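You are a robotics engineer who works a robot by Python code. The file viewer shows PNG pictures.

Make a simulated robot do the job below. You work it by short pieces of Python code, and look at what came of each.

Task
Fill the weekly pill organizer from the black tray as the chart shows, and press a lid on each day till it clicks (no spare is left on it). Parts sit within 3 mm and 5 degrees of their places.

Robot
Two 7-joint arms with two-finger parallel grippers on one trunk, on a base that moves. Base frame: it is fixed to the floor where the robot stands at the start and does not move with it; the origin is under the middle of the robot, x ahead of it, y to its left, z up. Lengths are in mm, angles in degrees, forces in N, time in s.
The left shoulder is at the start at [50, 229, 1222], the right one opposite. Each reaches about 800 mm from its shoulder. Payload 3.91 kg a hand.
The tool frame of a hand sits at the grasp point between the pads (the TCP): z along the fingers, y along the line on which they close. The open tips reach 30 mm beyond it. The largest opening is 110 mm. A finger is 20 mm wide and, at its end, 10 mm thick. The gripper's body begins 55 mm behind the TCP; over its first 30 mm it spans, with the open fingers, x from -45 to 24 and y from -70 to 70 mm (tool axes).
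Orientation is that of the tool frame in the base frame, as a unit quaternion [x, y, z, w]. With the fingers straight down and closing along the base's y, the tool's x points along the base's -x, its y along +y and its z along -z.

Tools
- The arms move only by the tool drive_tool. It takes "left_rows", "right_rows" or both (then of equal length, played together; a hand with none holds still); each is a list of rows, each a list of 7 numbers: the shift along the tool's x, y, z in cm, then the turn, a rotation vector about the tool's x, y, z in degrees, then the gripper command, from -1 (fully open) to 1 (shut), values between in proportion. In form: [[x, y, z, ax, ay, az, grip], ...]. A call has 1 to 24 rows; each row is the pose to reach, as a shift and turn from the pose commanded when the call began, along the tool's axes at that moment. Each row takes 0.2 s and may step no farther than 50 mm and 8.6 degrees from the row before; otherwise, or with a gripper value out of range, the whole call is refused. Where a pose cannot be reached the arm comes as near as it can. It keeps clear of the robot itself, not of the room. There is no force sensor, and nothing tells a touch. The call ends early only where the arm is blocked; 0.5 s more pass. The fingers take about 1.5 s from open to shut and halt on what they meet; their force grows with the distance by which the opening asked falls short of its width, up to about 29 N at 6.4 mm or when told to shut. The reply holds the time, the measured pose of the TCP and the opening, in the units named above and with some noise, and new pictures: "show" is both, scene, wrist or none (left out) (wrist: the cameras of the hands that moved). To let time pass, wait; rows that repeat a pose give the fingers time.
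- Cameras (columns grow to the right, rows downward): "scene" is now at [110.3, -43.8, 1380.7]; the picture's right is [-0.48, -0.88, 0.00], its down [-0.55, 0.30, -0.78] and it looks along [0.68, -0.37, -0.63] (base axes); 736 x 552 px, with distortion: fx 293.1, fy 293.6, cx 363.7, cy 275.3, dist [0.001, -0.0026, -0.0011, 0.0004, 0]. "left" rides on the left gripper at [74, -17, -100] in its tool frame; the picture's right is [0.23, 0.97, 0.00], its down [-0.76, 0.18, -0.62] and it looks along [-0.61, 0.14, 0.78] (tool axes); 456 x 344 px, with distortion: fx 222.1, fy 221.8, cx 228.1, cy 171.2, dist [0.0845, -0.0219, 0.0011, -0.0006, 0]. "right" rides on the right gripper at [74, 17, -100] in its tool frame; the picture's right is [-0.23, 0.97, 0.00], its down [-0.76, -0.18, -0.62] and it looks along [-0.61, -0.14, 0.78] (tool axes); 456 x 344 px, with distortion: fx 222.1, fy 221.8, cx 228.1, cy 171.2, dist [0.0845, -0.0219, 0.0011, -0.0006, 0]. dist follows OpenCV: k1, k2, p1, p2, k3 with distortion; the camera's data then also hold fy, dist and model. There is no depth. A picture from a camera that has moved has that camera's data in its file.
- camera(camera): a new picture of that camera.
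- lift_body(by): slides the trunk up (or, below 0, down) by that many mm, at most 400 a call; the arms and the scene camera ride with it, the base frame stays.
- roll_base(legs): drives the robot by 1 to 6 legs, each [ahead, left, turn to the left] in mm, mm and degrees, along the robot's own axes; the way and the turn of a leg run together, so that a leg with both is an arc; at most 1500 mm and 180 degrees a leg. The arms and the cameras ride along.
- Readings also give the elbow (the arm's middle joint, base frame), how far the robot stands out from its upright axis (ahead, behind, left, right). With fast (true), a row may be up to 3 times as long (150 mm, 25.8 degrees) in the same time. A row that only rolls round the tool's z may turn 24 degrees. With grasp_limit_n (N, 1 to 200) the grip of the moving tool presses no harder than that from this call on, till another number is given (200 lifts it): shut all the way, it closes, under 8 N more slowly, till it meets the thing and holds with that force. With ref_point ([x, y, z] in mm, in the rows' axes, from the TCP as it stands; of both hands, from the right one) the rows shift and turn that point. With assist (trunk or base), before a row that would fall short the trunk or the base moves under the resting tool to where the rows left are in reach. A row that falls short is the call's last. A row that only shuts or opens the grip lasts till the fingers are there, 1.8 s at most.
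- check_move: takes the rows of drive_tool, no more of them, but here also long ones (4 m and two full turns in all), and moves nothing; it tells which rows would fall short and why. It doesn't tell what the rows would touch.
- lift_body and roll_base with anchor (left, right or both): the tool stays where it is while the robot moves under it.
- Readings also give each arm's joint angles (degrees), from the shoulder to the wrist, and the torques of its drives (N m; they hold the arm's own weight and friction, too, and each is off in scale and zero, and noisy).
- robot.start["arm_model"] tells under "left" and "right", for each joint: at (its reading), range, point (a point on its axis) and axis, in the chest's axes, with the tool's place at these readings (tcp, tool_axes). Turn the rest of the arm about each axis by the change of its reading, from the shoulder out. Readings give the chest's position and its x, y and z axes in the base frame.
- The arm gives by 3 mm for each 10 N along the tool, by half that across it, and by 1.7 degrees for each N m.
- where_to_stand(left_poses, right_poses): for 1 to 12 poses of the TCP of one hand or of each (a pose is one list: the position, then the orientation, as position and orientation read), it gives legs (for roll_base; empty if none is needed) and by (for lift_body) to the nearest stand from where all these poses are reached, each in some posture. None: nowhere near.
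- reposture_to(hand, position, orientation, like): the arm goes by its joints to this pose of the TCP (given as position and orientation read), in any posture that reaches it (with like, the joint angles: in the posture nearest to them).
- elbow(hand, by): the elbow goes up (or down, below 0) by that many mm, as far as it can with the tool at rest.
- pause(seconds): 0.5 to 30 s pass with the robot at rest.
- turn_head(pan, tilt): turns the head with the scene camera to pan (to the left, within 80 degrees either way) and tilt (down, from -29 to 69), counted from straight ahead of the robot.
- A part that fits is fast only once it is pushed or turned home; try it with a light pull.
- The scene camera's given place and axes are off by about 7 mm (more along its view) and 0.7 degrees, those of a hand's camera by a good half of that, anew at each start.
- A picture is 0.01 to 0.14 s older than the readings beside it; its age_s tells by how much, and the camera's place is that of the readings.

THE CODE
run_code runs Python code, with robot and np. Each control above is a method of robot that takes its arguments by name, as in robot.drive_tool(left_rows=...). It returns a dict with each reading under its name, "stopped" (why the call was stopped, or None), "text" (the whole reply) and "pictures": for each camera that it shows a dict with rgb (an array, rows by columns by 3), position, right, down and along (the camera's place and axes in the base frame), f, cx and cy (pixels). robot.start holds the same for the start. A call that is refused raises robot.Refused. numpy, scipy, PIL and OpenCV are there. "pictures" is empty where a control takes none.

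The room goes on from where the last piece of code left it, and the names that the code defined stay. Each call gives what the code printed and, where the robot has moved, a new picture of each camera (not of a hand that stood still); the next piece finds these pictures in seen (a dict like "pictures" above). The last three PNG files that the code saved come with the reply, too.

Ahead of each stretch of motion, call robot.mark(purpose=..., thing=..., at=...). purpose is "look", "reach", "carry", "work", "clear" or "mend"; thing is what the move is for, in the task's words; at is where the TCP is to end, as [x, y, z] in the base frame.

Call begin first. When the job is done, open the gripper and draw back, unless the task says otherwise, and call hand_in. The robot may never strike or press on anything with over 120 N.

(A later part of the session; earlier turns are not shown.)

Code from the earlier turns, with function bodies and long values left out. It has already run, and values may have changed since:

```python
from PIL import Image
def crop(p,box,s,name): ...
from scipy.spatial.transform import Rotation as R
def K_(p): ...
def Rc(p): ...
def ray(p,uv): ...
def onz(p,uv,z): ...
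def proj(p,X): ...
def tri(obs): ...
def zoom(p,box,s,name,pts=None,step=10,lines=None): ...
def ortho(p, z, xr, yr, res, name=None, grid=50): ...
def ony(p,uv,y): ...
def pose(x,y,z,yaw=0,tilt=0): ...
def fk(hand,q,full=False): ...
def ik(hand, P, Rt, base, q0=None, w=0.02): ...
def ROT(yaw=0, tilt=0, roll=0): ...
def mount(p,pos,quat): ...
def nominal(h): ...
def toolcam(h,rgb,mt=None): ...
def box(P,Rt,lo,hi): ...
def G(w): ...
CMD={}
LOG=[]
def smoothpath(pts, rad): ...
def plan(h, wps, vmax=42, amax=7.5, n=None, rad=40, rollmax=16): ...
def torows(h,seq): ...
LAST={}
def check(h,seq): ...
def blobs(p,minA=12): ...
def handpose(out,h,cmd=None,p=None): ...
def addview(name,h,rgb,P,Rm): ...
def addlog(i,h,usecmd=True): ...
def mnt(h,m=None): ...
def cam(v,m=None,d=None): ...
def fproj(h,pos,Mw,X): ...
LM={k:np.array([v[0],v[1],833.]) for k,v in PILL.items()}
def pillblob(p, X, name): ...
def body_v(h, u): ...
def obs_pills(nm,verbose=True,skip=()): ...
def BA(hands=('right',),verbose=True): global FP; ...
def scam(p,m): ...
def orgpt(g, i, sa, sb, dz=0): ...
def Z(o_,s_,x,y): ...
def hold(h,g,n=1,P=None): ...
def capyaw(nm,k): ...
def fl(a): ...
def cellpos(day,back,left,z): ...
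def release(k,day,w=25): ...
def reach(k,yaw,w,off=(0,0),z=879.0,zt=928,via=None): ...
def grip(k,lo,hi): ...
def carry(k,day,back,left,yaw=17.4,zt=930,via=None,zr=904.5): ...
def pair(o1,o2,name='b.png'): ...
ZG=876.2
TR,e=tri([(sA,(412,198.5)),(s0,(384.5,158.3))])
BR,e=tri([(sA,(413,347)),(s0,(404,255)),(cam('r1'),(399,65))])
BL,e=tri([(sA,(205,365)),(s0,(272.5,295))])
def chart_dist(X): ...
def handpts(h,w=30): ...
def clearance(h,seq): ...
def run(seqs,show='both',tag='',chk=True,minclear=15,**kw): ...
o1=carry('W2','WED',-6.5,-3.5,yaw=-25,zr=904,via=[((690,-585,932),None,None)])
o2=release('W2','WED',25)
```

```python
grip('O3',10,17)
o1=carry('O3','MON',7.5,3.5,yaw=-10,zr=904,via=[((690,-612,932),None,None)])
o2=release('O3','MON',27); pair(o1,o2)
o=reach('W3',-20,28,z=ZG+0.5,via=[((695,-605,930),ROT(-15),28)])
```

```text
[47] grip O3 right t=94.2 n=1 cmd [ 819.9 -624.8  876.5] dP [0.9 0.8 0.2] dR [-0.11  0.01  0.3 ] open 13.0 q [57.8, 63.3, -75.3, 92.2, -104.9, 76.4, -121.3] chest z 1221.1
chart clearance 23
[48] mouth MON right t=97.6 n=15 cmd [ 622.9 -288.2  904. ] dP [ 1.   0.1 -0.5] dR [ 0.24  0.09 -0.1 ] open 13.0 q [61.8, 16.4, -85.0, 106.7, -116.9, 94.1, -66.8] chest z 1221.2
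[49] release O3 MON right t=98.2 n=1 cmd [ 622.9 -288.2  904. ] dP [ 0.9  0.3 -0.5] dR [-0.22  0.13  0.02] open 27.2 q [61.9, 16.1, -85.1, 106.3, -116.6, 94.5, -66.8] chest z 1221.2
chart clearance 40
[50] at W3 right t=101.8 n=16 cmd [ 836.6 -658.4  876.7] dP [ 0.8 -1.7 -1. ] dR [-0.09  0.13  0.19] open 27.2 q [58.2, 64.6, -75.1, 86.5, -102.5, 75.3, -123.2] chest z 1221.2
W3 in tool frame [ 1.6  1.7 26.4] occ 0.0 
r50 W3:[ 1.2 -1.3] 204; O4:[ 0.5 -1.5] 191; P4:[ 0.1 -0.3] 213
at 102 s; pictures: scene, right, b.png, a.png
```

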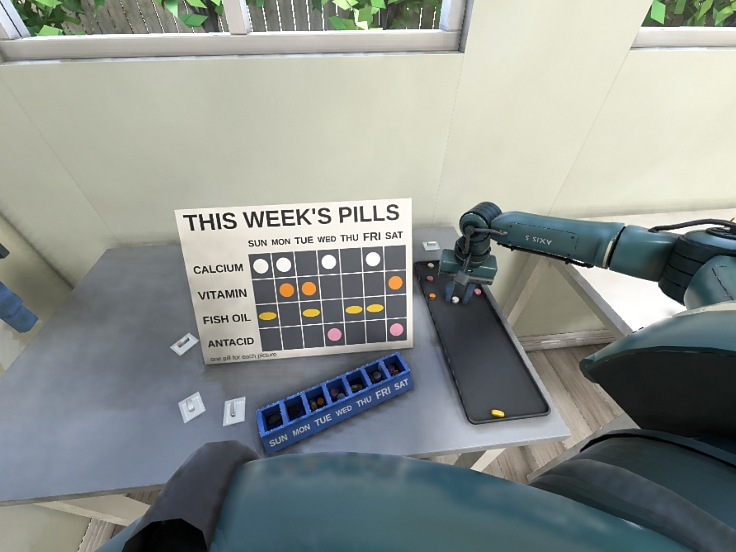

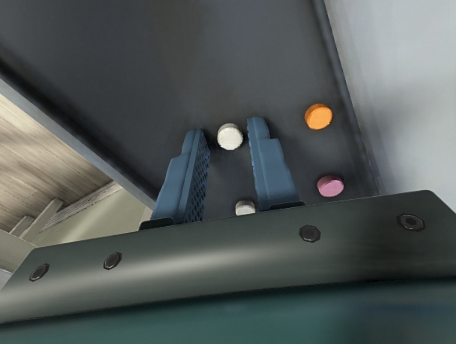

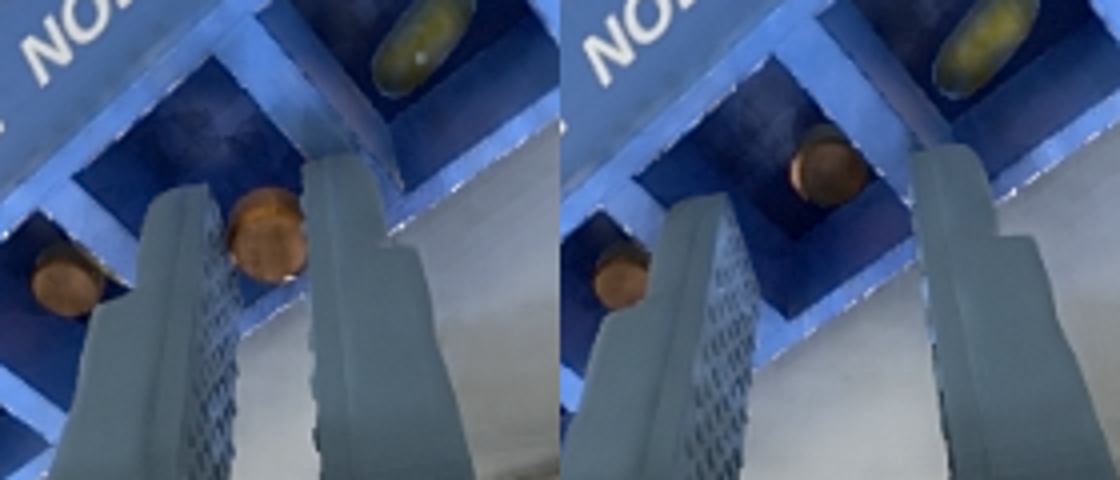

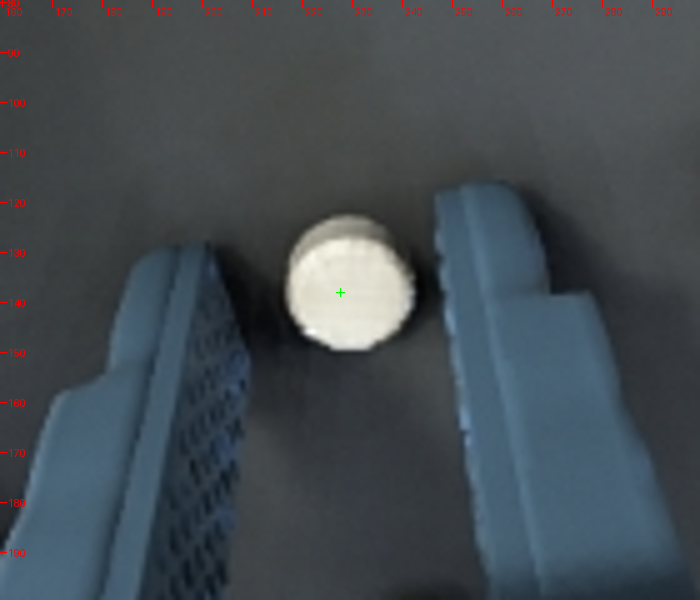

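```python
ims=[LOG[i]['out']['pictures']['right']['rgb'] for i in(28,32,36,26)]
g=lambda a:np.clip((a/255.)**0.7*255,0,255).astype(np.uint8)
Image.fromarray(np.vstack([np.hstack([g(ims[0]),g(ims[1])]),np.hstack([g(ims[2]),g(ims[3])])])).resize((1368,1032),Image.BICUBIC).save('a.png')
for i in (0,7,22,36,50): print(LOG[i]['out']['stands out'],LOG[i]['out']['robot x, y, heading'])
ortho(cam('rP3'),846,(980,1120),(-720,-400),0.3,'b.png',20)
```

```text
[494.0, 295.0, 542.0, 601.0] [295.4, -380.0, 14.7]
[494.0, 295.0, 542.0, 600.0] [295.4, -380.0, 14.7]
[494.0, 295.0, 542.0, 600.0] [295.4, -380.0, 14.7]
[494.0, 295.0, 542.0, 311.0] [295.4, -380.0, 14.7]
[508.0, 295.0, 542.0, 562.0] [295.4, -380.0, 14.7]
at 102 s; pictures: a.png, b.png
```

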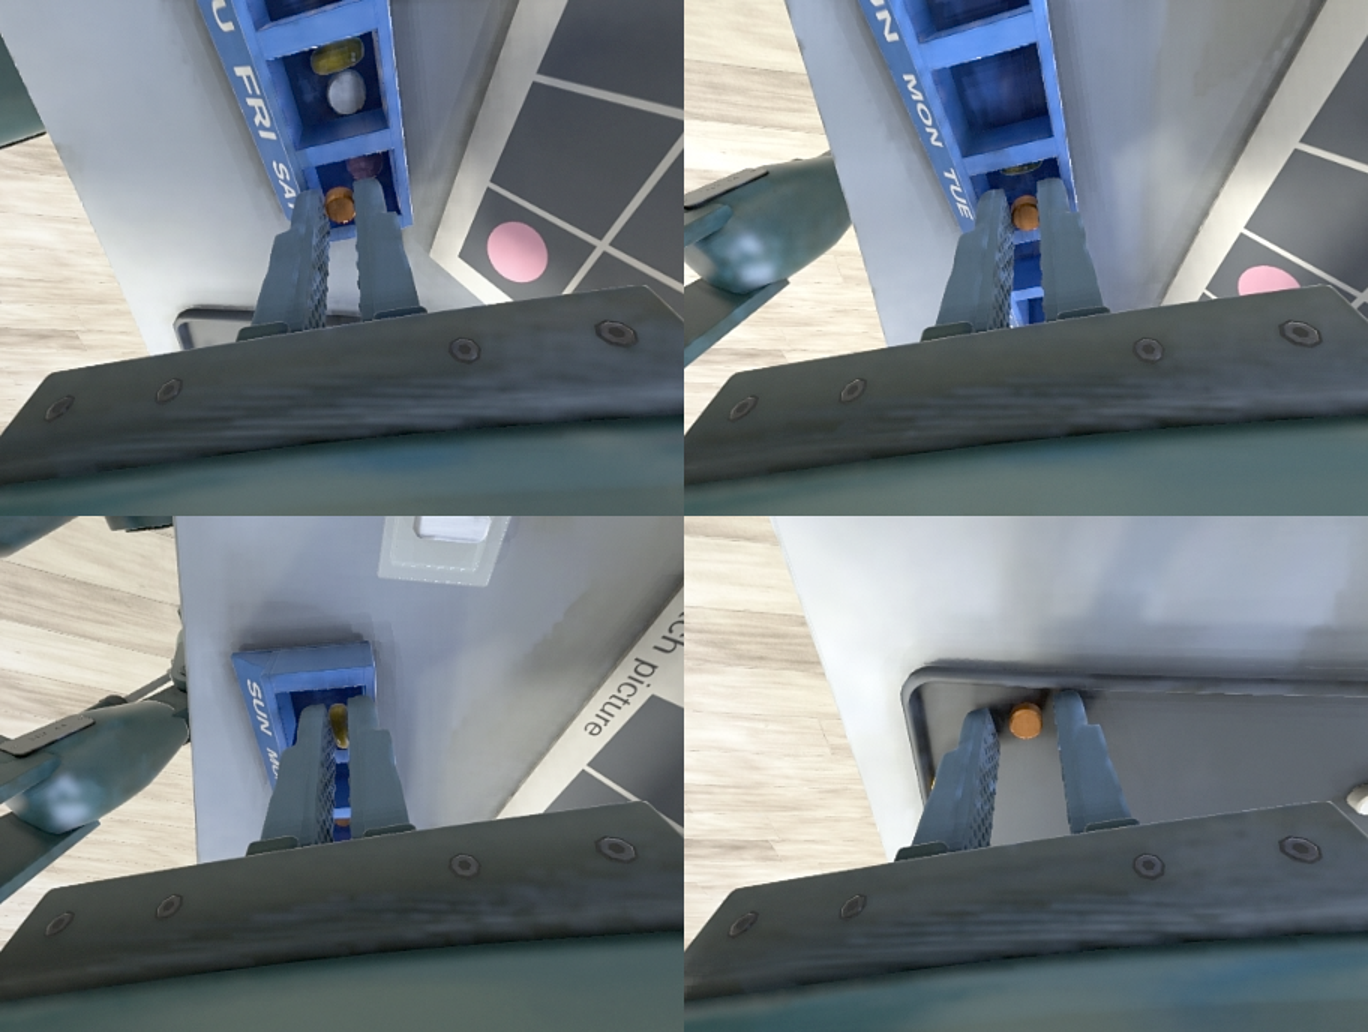

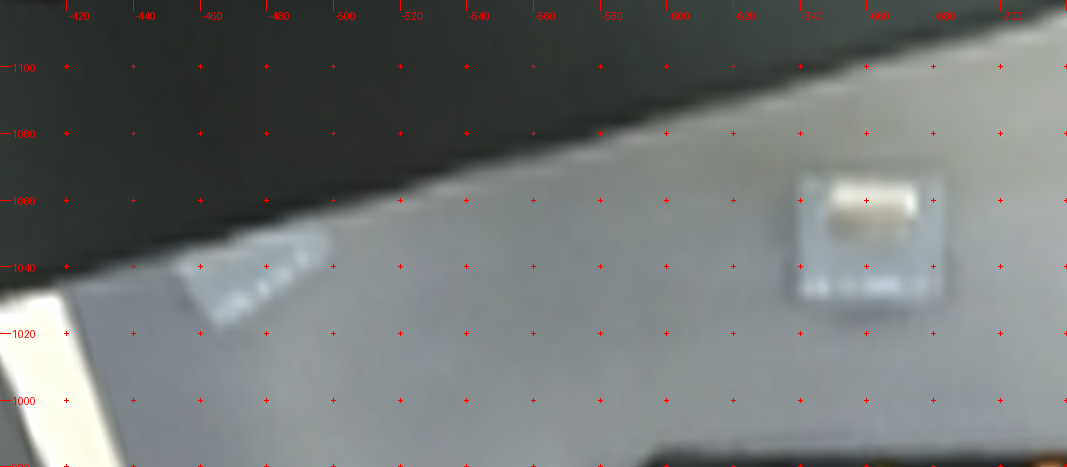

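```python
def gam(p,e=0.7):
    q=dict(p);q['rgb']=np.clip((p['rgb']/255.)**e*255,0,255).astype(np.uint8);return q
zoom(gam(cam('r32')),(0,60,140,260),5,'a.png')
zoom(gam(cam('r36')),(0,0,150,260),4,'b.png')
print(cam('r32')['position'],cam('r36')['position'])
```

```text
[ 626.20812927 -258.87150814  999.55967473] [ 598.17910288 -184.18260527  999.31235192]
at 102 s; pictures: a.png, b.png
```

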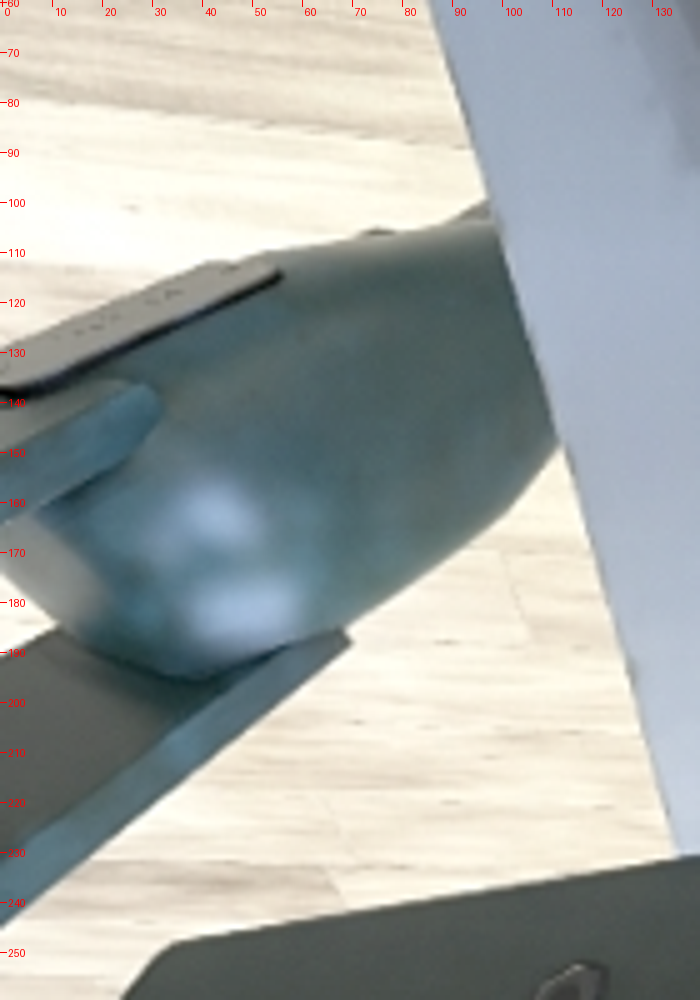

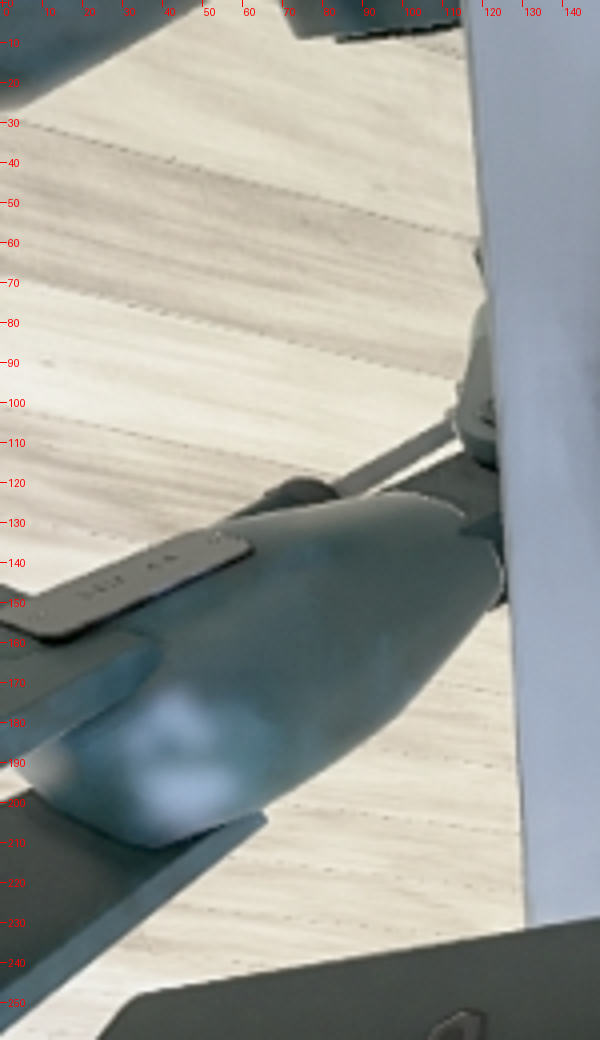

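```python
Rb=R.from_euler('z',15.04,degrees=True).as_matrix(); c0=np.array([290,-379,0])
for a,b in [((55.5,114.5),(62.5,137)),((69.5,187.5),(66,204)),((31.5,140),(39,162)),((43,162),(42,179)),((3,138),(11,159))]:
    X,e=tri([(cam('r32'),a),(cam('r36'),b)]);print(np.round(X),np.round(Rb.T@(X-c0)),e)
for uv,z in [((114,105),70),((121,113),60),((119,65),30),((75,9),30),((110,7),30),((122,140),150)]:
    print(uv,np.round(Rb.T@(onz(cam('r36'),uv,z)-c0)))
print('table edge',onz(cam('r36'),(116,0),843),onz(cam('r36'),(131,230),843),onz(cam('r26'),(60,0),843),onz(cam('r26'),(135,230),843))
```

```text
[ 365. -440.  656.] [ 56. -78. 656.] [array([-0.4,  0.2]), array([ 0.4, -0.1])]
[ 377. -546.  712.] [  41. -184.  712.] [array([-0.2,  0.1]), array([ 0.2, -0.1])]
[ 358. -455.  710.] [ 46. -91. 710.] [array([-0.3,  0.1]), array([ 0.3, -0.1])]
[ 338. -510.  692.] [  12. -139.  692.] [array([-0.9,  0.5]), array([ 0.9, -0.4])]
[ 327. -451.  717.] [ 17. -79. 717.] [array([-0.8,  0.4]), array([ 0.8, -0.3])]
(114, 105) [-156. -253.   70.]
(121, 113) [-146. -294.   60.]
(119, 65) [ -96. -110.   30.]
(75, 9) [-178.   65.   30.]
(110, 7) [-58.  68.  30.]
(122, 140) [-138. -377.  150.]
table edge [ 540.07440057 -203.605211    843.        ] [ 536.22878356 -412.59224809  843.        ] [ 536.14777131 -543.85423092  843.        ] [ 531.58314567 -710.35431875  843.        ]
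at 102 s; pictures: none, as the robot has not moved
```

```python
def toolview(h,P,Rm): return cam(dict(h=h,P=np.array(P,float),R=Rm,rgb=None,dP=np.zeros(3),dR=np.zeros(3)))
def visible(h,P,Rm,X):
    p=toolview(h,P,Rm); uv=proj(p,X); c=p['position']
    ok=(uv[:,0]>5)&(uv[:,0]<451)&(uv[:,1]>5)&(uv[:,1]<body_v(h,uv[:,0])-3)&((X-c)@p['along']>0)&(((X-c)@p['along'])/np.linalg.norm(X-c,axis=1)>0.55)
    fing=(uv[:,0]>160)&(uv[:,0]<290)&(uv[:,1]>115)
    u=BL-BR;v=TR-BR;n=np.cross(u,v); t=((BR-c)@n)/((X-c)@n); H=c+t[:,None]*(X-c)
    a=(H-BR)@u/(u@u);b=(H-BR)@v/(v@v)
    return ok&~fing&~((t>0)&(t<1)&(a>0)&(a<1)&(b>0)&(b<1))
ys=np.arange(-100,-701,-25.);Xg=np.array([[x,y,845] for x in(1100,1050,990) for y in ys])
base=(290,-379,15.04,1221)
q0=LAST['right_joint angles']
for P,yaw,tilt,roll in [((900,-660,1050),10,0,0),((900,-660,1050),5,0,20),((900,-650,1060),0,10,25),((920,-640,1080),5,5,20),((890,-660,1020),5,10,25),((940,-620,1100),5,0,15)]:
    Rm=ROT(yaw,tilt,roll); q,e,_=ik('right',P,Rm,base,q0)
    print(P,yaw,tilt,roll,'ik',np.round(q),round(e,1),'clear',round(chart_dist(handpts('right')@Rm.T+P).min()),'z axis',np.round(Rm[:,2],2))
    for row in visible('right',P,Rm,Xg).reshape(3,-1): print(''.join('#' if v else '.' for v in row))
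```

```text
(900, -660, 1050) 10 0 0 ik [  80.   59.  -70.   75.  -98.   99. -160.] 0.0 clear 63 z axis [ 0.  0. -1.]
........###########......
.........##########......
...........########......
(900, -660, 1050) 5 0 20 ik [  73.   62.  -62.   69.  -83.   94. -164.] 0.0 clear 89 z axis [-0.03  0.34 -0.94]
.###############.........
..##############.........
...#############.........
(900, -650, 1060) 0 10 25 ik [  69.   69.  -59.   80.  -80.   81. -159.] 0.0 clear 86 z axis [ 0.16  0.42 -0.89]
##############...........
################........#
.#####################.##
(920, -640, 1080) 5 5 20 ik [  77.   59.  -61.   68.  -85.   93. -162.] 0.0 clear 83 z axis [ 0.05  0.35 -0.94]
##############...........
###############.........#
.########################
(890, -660, 1020) 5 10 25 ik [  64.   70.  -60.   79.  -78.   77. -168.] 0.0 clear 92 z axis [ 0.12  0.43 -0.89]
###############..........
###############.........#
.#################......#
(940, -620, 1100) 5 0 15 ik [  85.   49.  -65.   57.  -90.  101. -162.] 0.0 clear 79 z axis [-0.02  0.26 -0.97]
##############...........
..#############.........#
...######################
at 102 s; pictures: none, as the robot has not moved
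```

```python
grip('W3',12,19)
o1=carry('W3','MON',-6,-3,yaw=-15,zr=904,via=[((690,-600,932),None,None)])
o2=release('W3','MON',28); pair(o1,o2)
robot.mark(purpose="look",thing="lids hidden behind the chart",at=[885,-668,1015])
c=CMD['right']['P']
seq=plan('right',[((c[0]+2,c[1]-8,930),None,None),((695,-605,950),ROT(-10,3,8),None),((885,-668,1015),ROT(0,10,24),None)],rad=[28,70],vmax=[30,42,42])
o=run({'right':seq},tag='look behind chart'); nm=addlog(len(LOG)-1,'right')
ortho(cam(nm),846,(880,1180),(-780,0),0.6,'a.png',50)
```

```text
[51] grip W3 right t=103.2 n=1 cmd [ 836.6 -658.4  876.7] dP [ 1.2 -0.9 -1.2] dR [-0.11  0.02  0.19] open 15.2 q [58.2, 64.5, -75.1, 86.5, -102.6, 75.3, -123.2] chest z 1221.2
chart clearance 39
[52] mouth MON right t=106.7 n=16 cmd [ 612.  -298.4  904. ] dP [0.7 0.7 0. ] dR [-0.13 -0.1   0.05] open 15.1 q [60.6, 17.6, -85.0, 110.0, -117.8, 95.4, -60.1] chest z 1221.4
[53] release W3 MON right t=107.3 n=1 cmd [ 612.  -298.4  904. ] dP [0.7 0.6 0. ] dR [-0.13 -0.1   0.05] open 27.9 q [60.6, 17.6, -85.0, 110.0, -117.8, 95.4, -60.1] chest z 1221.4
[54] look behind chart right t=110.8 n=15 cmd [ 885. -668. 1015.] dP [ 0.8  0.2 -0.5] dR [-0.12  0.3  -0.2 ] open 27.9 q [64.5, 72.9, -63.6, 82.4, -78.4, 73.4, -161.9] chest z 1221.4
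at 111 s; pictures: scene, right, b.png, a.png
```

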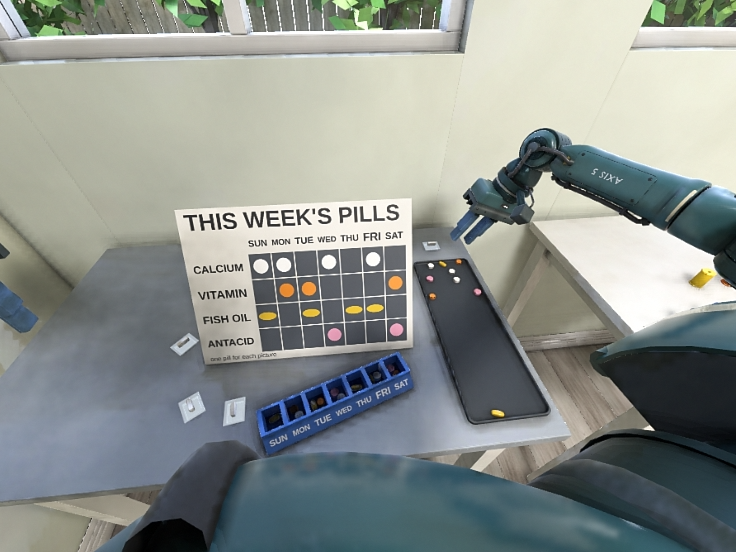

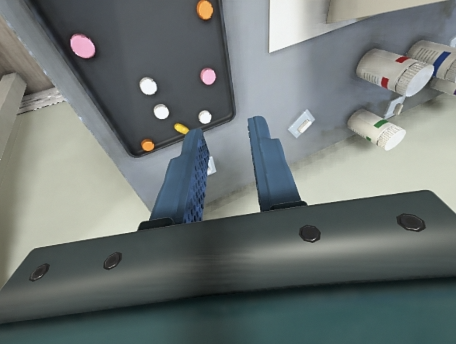

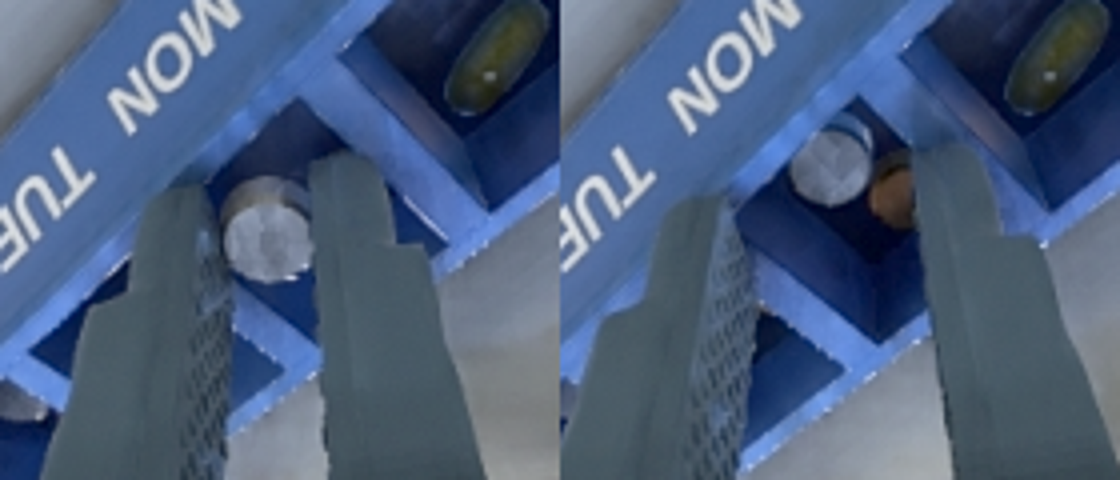

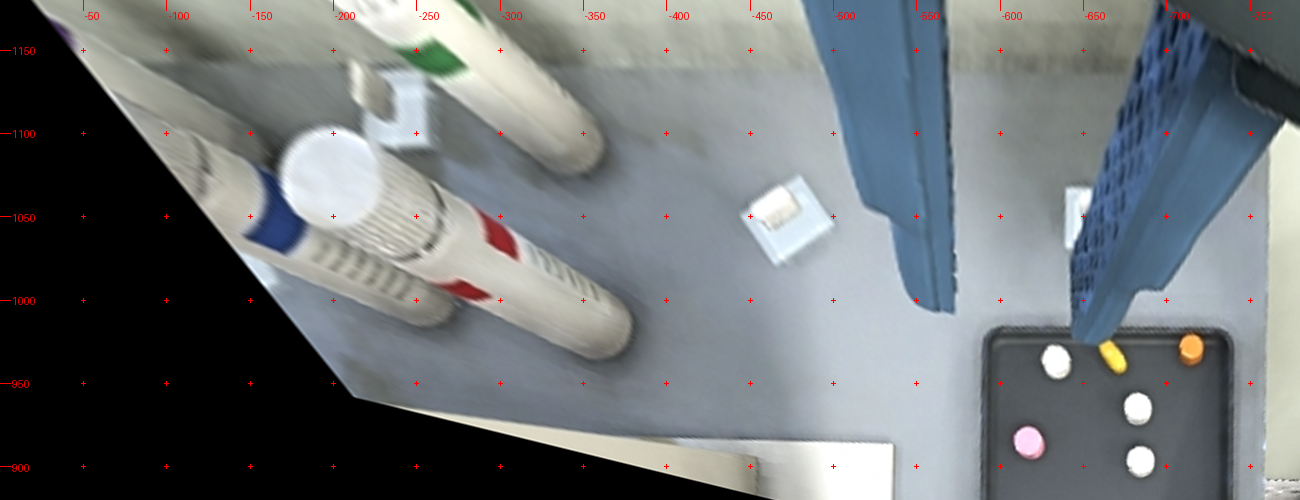

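```python
obs_pills('r54');BA()
for k in('W4','W5'): print(k,LM[k])
p=cam('r54')
zoom(p,(330,20,456,170),8,'a.png')
zoom(p,(260,0,456,200),5,'b.png')
```

```text
r54 P3:[0.2 0.1] 353; W4:[0.4 0.4] 270; P4:[-0.3  0.2] 275; W5:[ 0.1 -0.3] 249; W6:[-0.  -0.2] 236; O5:[ 0.5 -0.1] 187
mount right [ 0.22  0.42  5.81 -0.09  0.43 -0.49] sd [0.41 0.37 0.6  0.12 0.13 0.12]
FP [0.59 9.61] pill z 849.4 sd 0.69
{'rP3': 0.12, 'r0': 0.13, 'r1': 0.14, 'r2': 0.26, 'r7': 0.06, 'r9': 0.07, 'r14': 0.17, 'r18': 0.09, 'r22': 0.1, 'r30': 0.25, 'r34': 0.15, 'r38': 0.24, 'r42': 0.16, 'r46': 0.16, 'r50': 0.13, 'r54': 0.09, 'fingright': 0.48}
W4 [ 901.46203901 -684.03787262  849.32802315]
W5 [ 932.65663086 -682.2810226   849.45749199]
at 111 s; pictures: a.png, b.png
```

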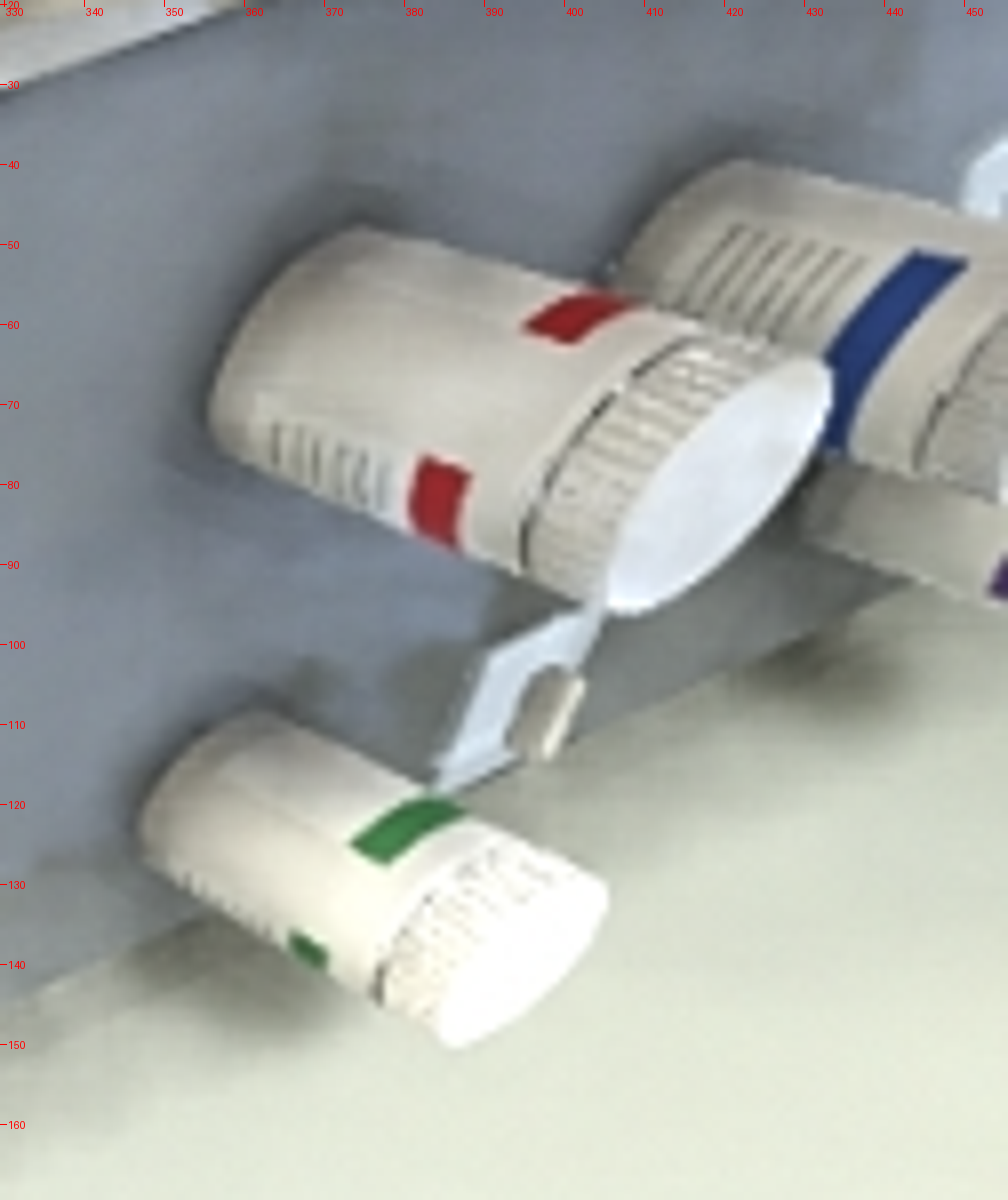

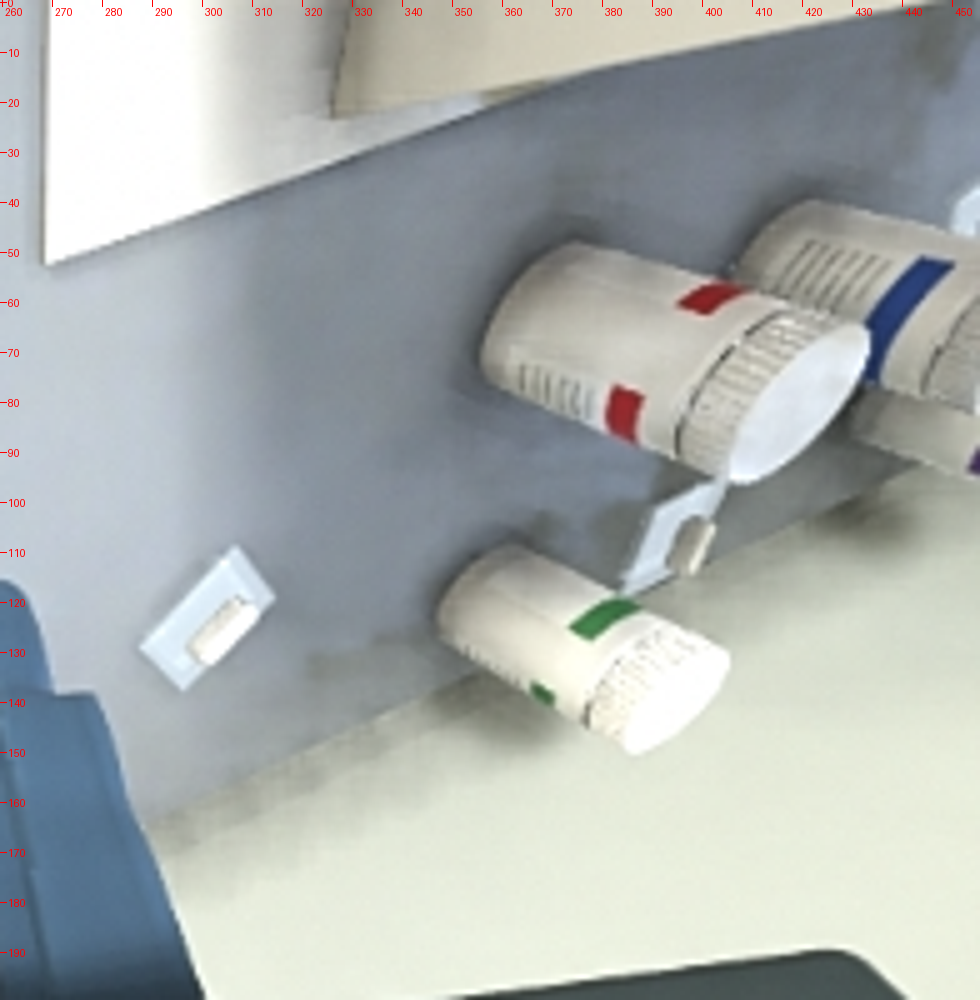

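```python
X=LM['W4']
robot.mark(purpose="reach",thing="white calcium pill in the black tray",at=fl([X[0],X[1],ZG+0.6]))
seq=plan('right',[((X[0],X[1],912),ROT(-8),28),((X[0],X[1],ZG+0.6),None,None)],rad=20,vmax=[35,20])
o=run({'right':seq},tag='at W4'); nm=addlog(len(LOG)-1,'right'); p=cam(nm); obs_pills(nm)
zoom(p,(160,80,300,200),5,'a.png',[proj(p,LM['W4'])])
```

```text
[55] at W4 right t=112.5 n=7 cmd [ 901.5 -684.   876.8] dP [ 0.4 -0.5 -0.3] dR [0.  0.  0.2] open 27.9 q [64.4, 56.3, -77.8, 65.1, -98.8, 75.6, -148.8] chest z 1220.5
r55 P3:[0.4 0.7] 263; W4:[0.5 0. ] 206; P4:[ 0.6 -0.5] 279; W6:[-0.2  0.5] 201
at 112 s; pictures: scene, right, a.png
```

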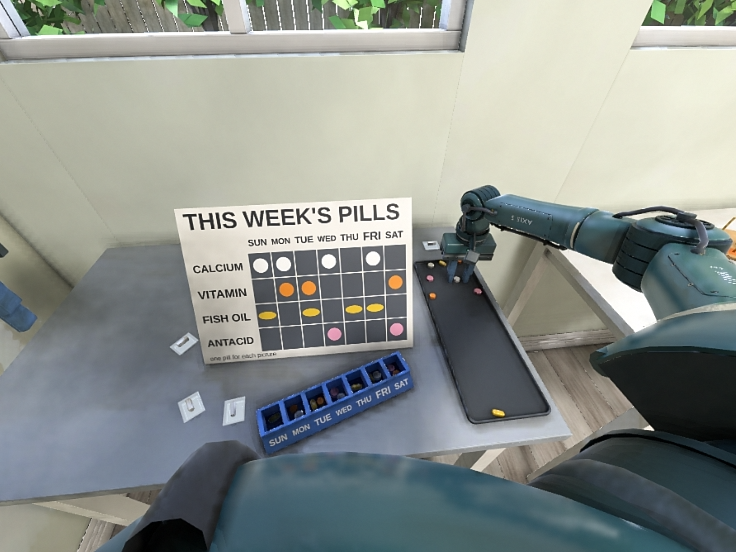

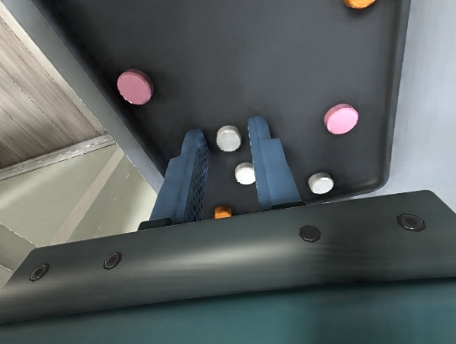

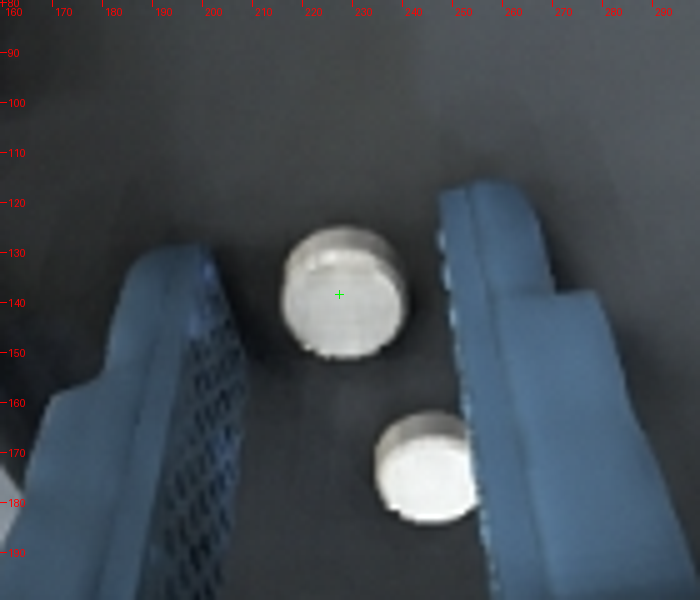

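```python
grip('W4',12,19)
o1=carry('W4','SUN',-6,0,yaw=5,zr=904,via=[((690,-605,932),ROT(-5),None)])
o2=release('W4','SUN',26); pair(o1,o2)
nm=addlog(len(LOG)-1,'right');print(nm)
zoom(gam(cam(nm)),(0,0,456,260),2.6,'a.png')
```

```text
[56] grip W4 right t=114.0 n=1 cmd [ 901.5 -684.   876.8] dP [ 1.2  0.3 -0.4] dR [-0.01 -0.11  0.2 ] open 15.0 q [64.5, 56.3, -77.8, 65.2, -98.9, 75.7, -148.7] chest z 1220.5
chart clearance 39
[57] mouth SUN right t=117.9 n=18 cmd [ 599.7 -259.4  904. ] dP [ 0.5  0.5 -0.6] dR [ 0.11  0.   -0.07] open 14.9 q [63.9, 10.4, -88.4, 104.4, -115.7, 92.9, -76.9] chest z 1221.2
[58] release W4 SUN right t=118.5 n=1 cmd [ 599.7 -259.4  904. ] dP [ 0.6  0.3 -0.6] dR [ 0.11  0.   -0.07] open 25.6 q [63.9, 10.4, -88.4, 104.4, -115.7, 92.9, -76.9] chest z 1221.2
r58
at 119 s; pictures: scene, right, b.png, a.png
```

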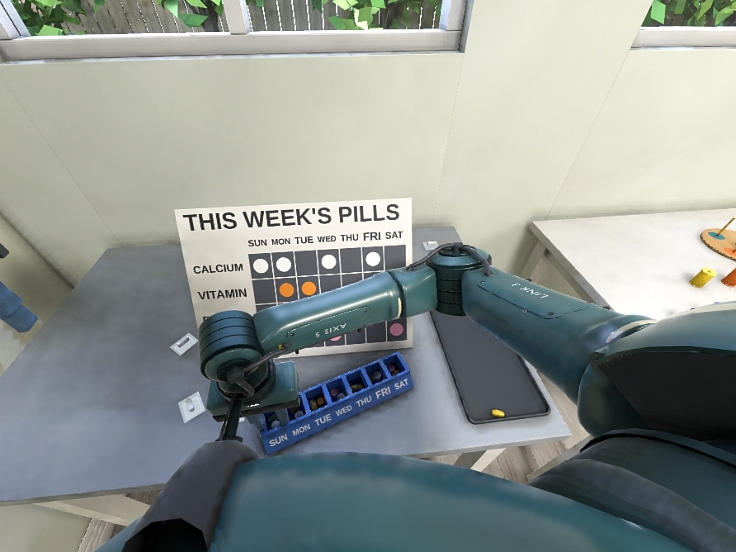

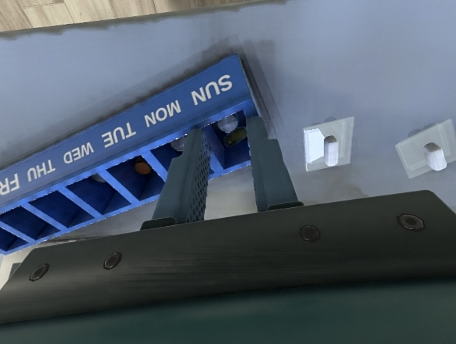

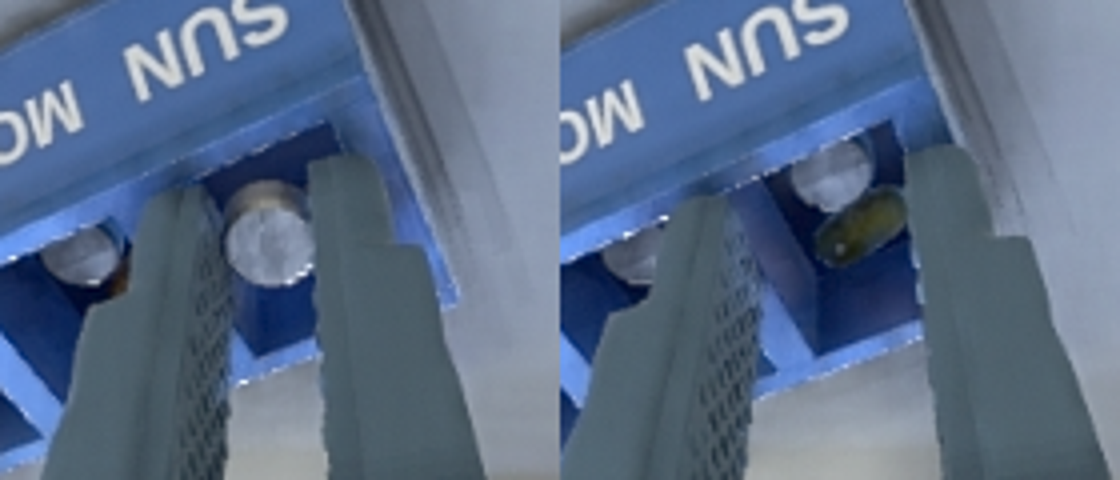

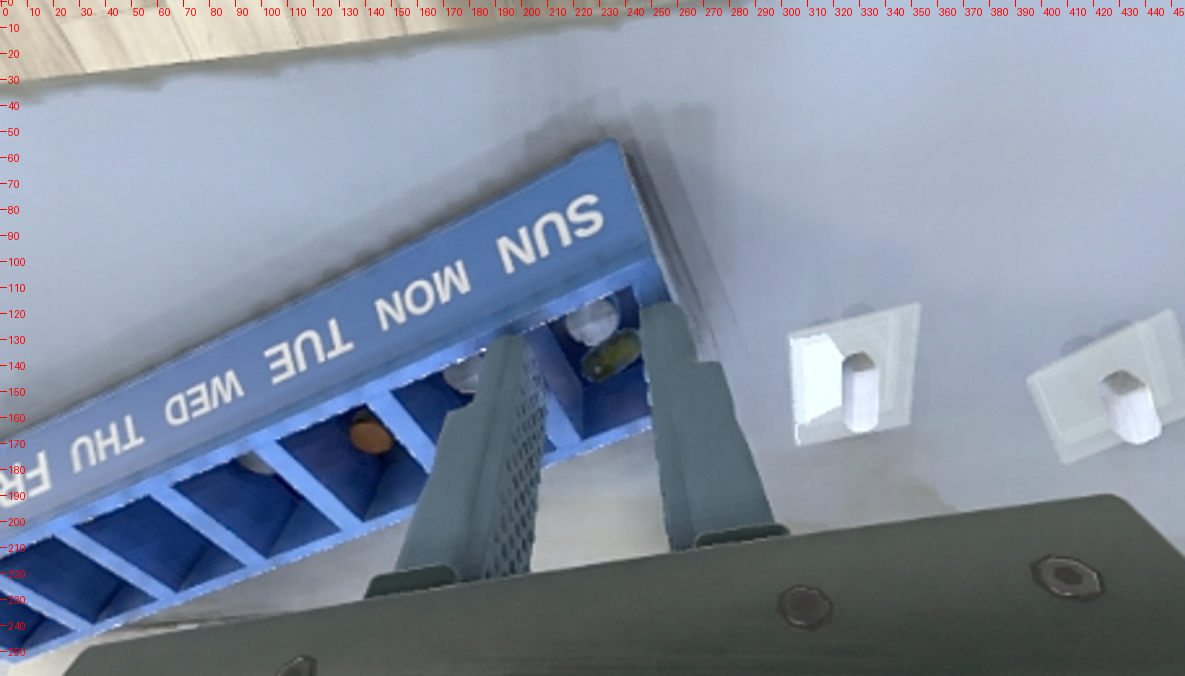

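```python
def enh(p,lo=90,hi=230):
    q=dict(p);q['rgb']=np.clip((p['rgb'].astype(float)-lo)/(hi-lo)*255,0,255).astype(np.uint8);return q
zoom(enh(cam('r58')),(290,105,456,190),7,'a.png')
zoom(enh(cam('r36')),(235,0,355,55),9,'b.png')
addlog(48,'right');zoom(enh(cam('r48'),60,220),(300,40,456,200),6,'c.png')
```

```text
at 119 s; pictures: a.png, b.png, c.png
```

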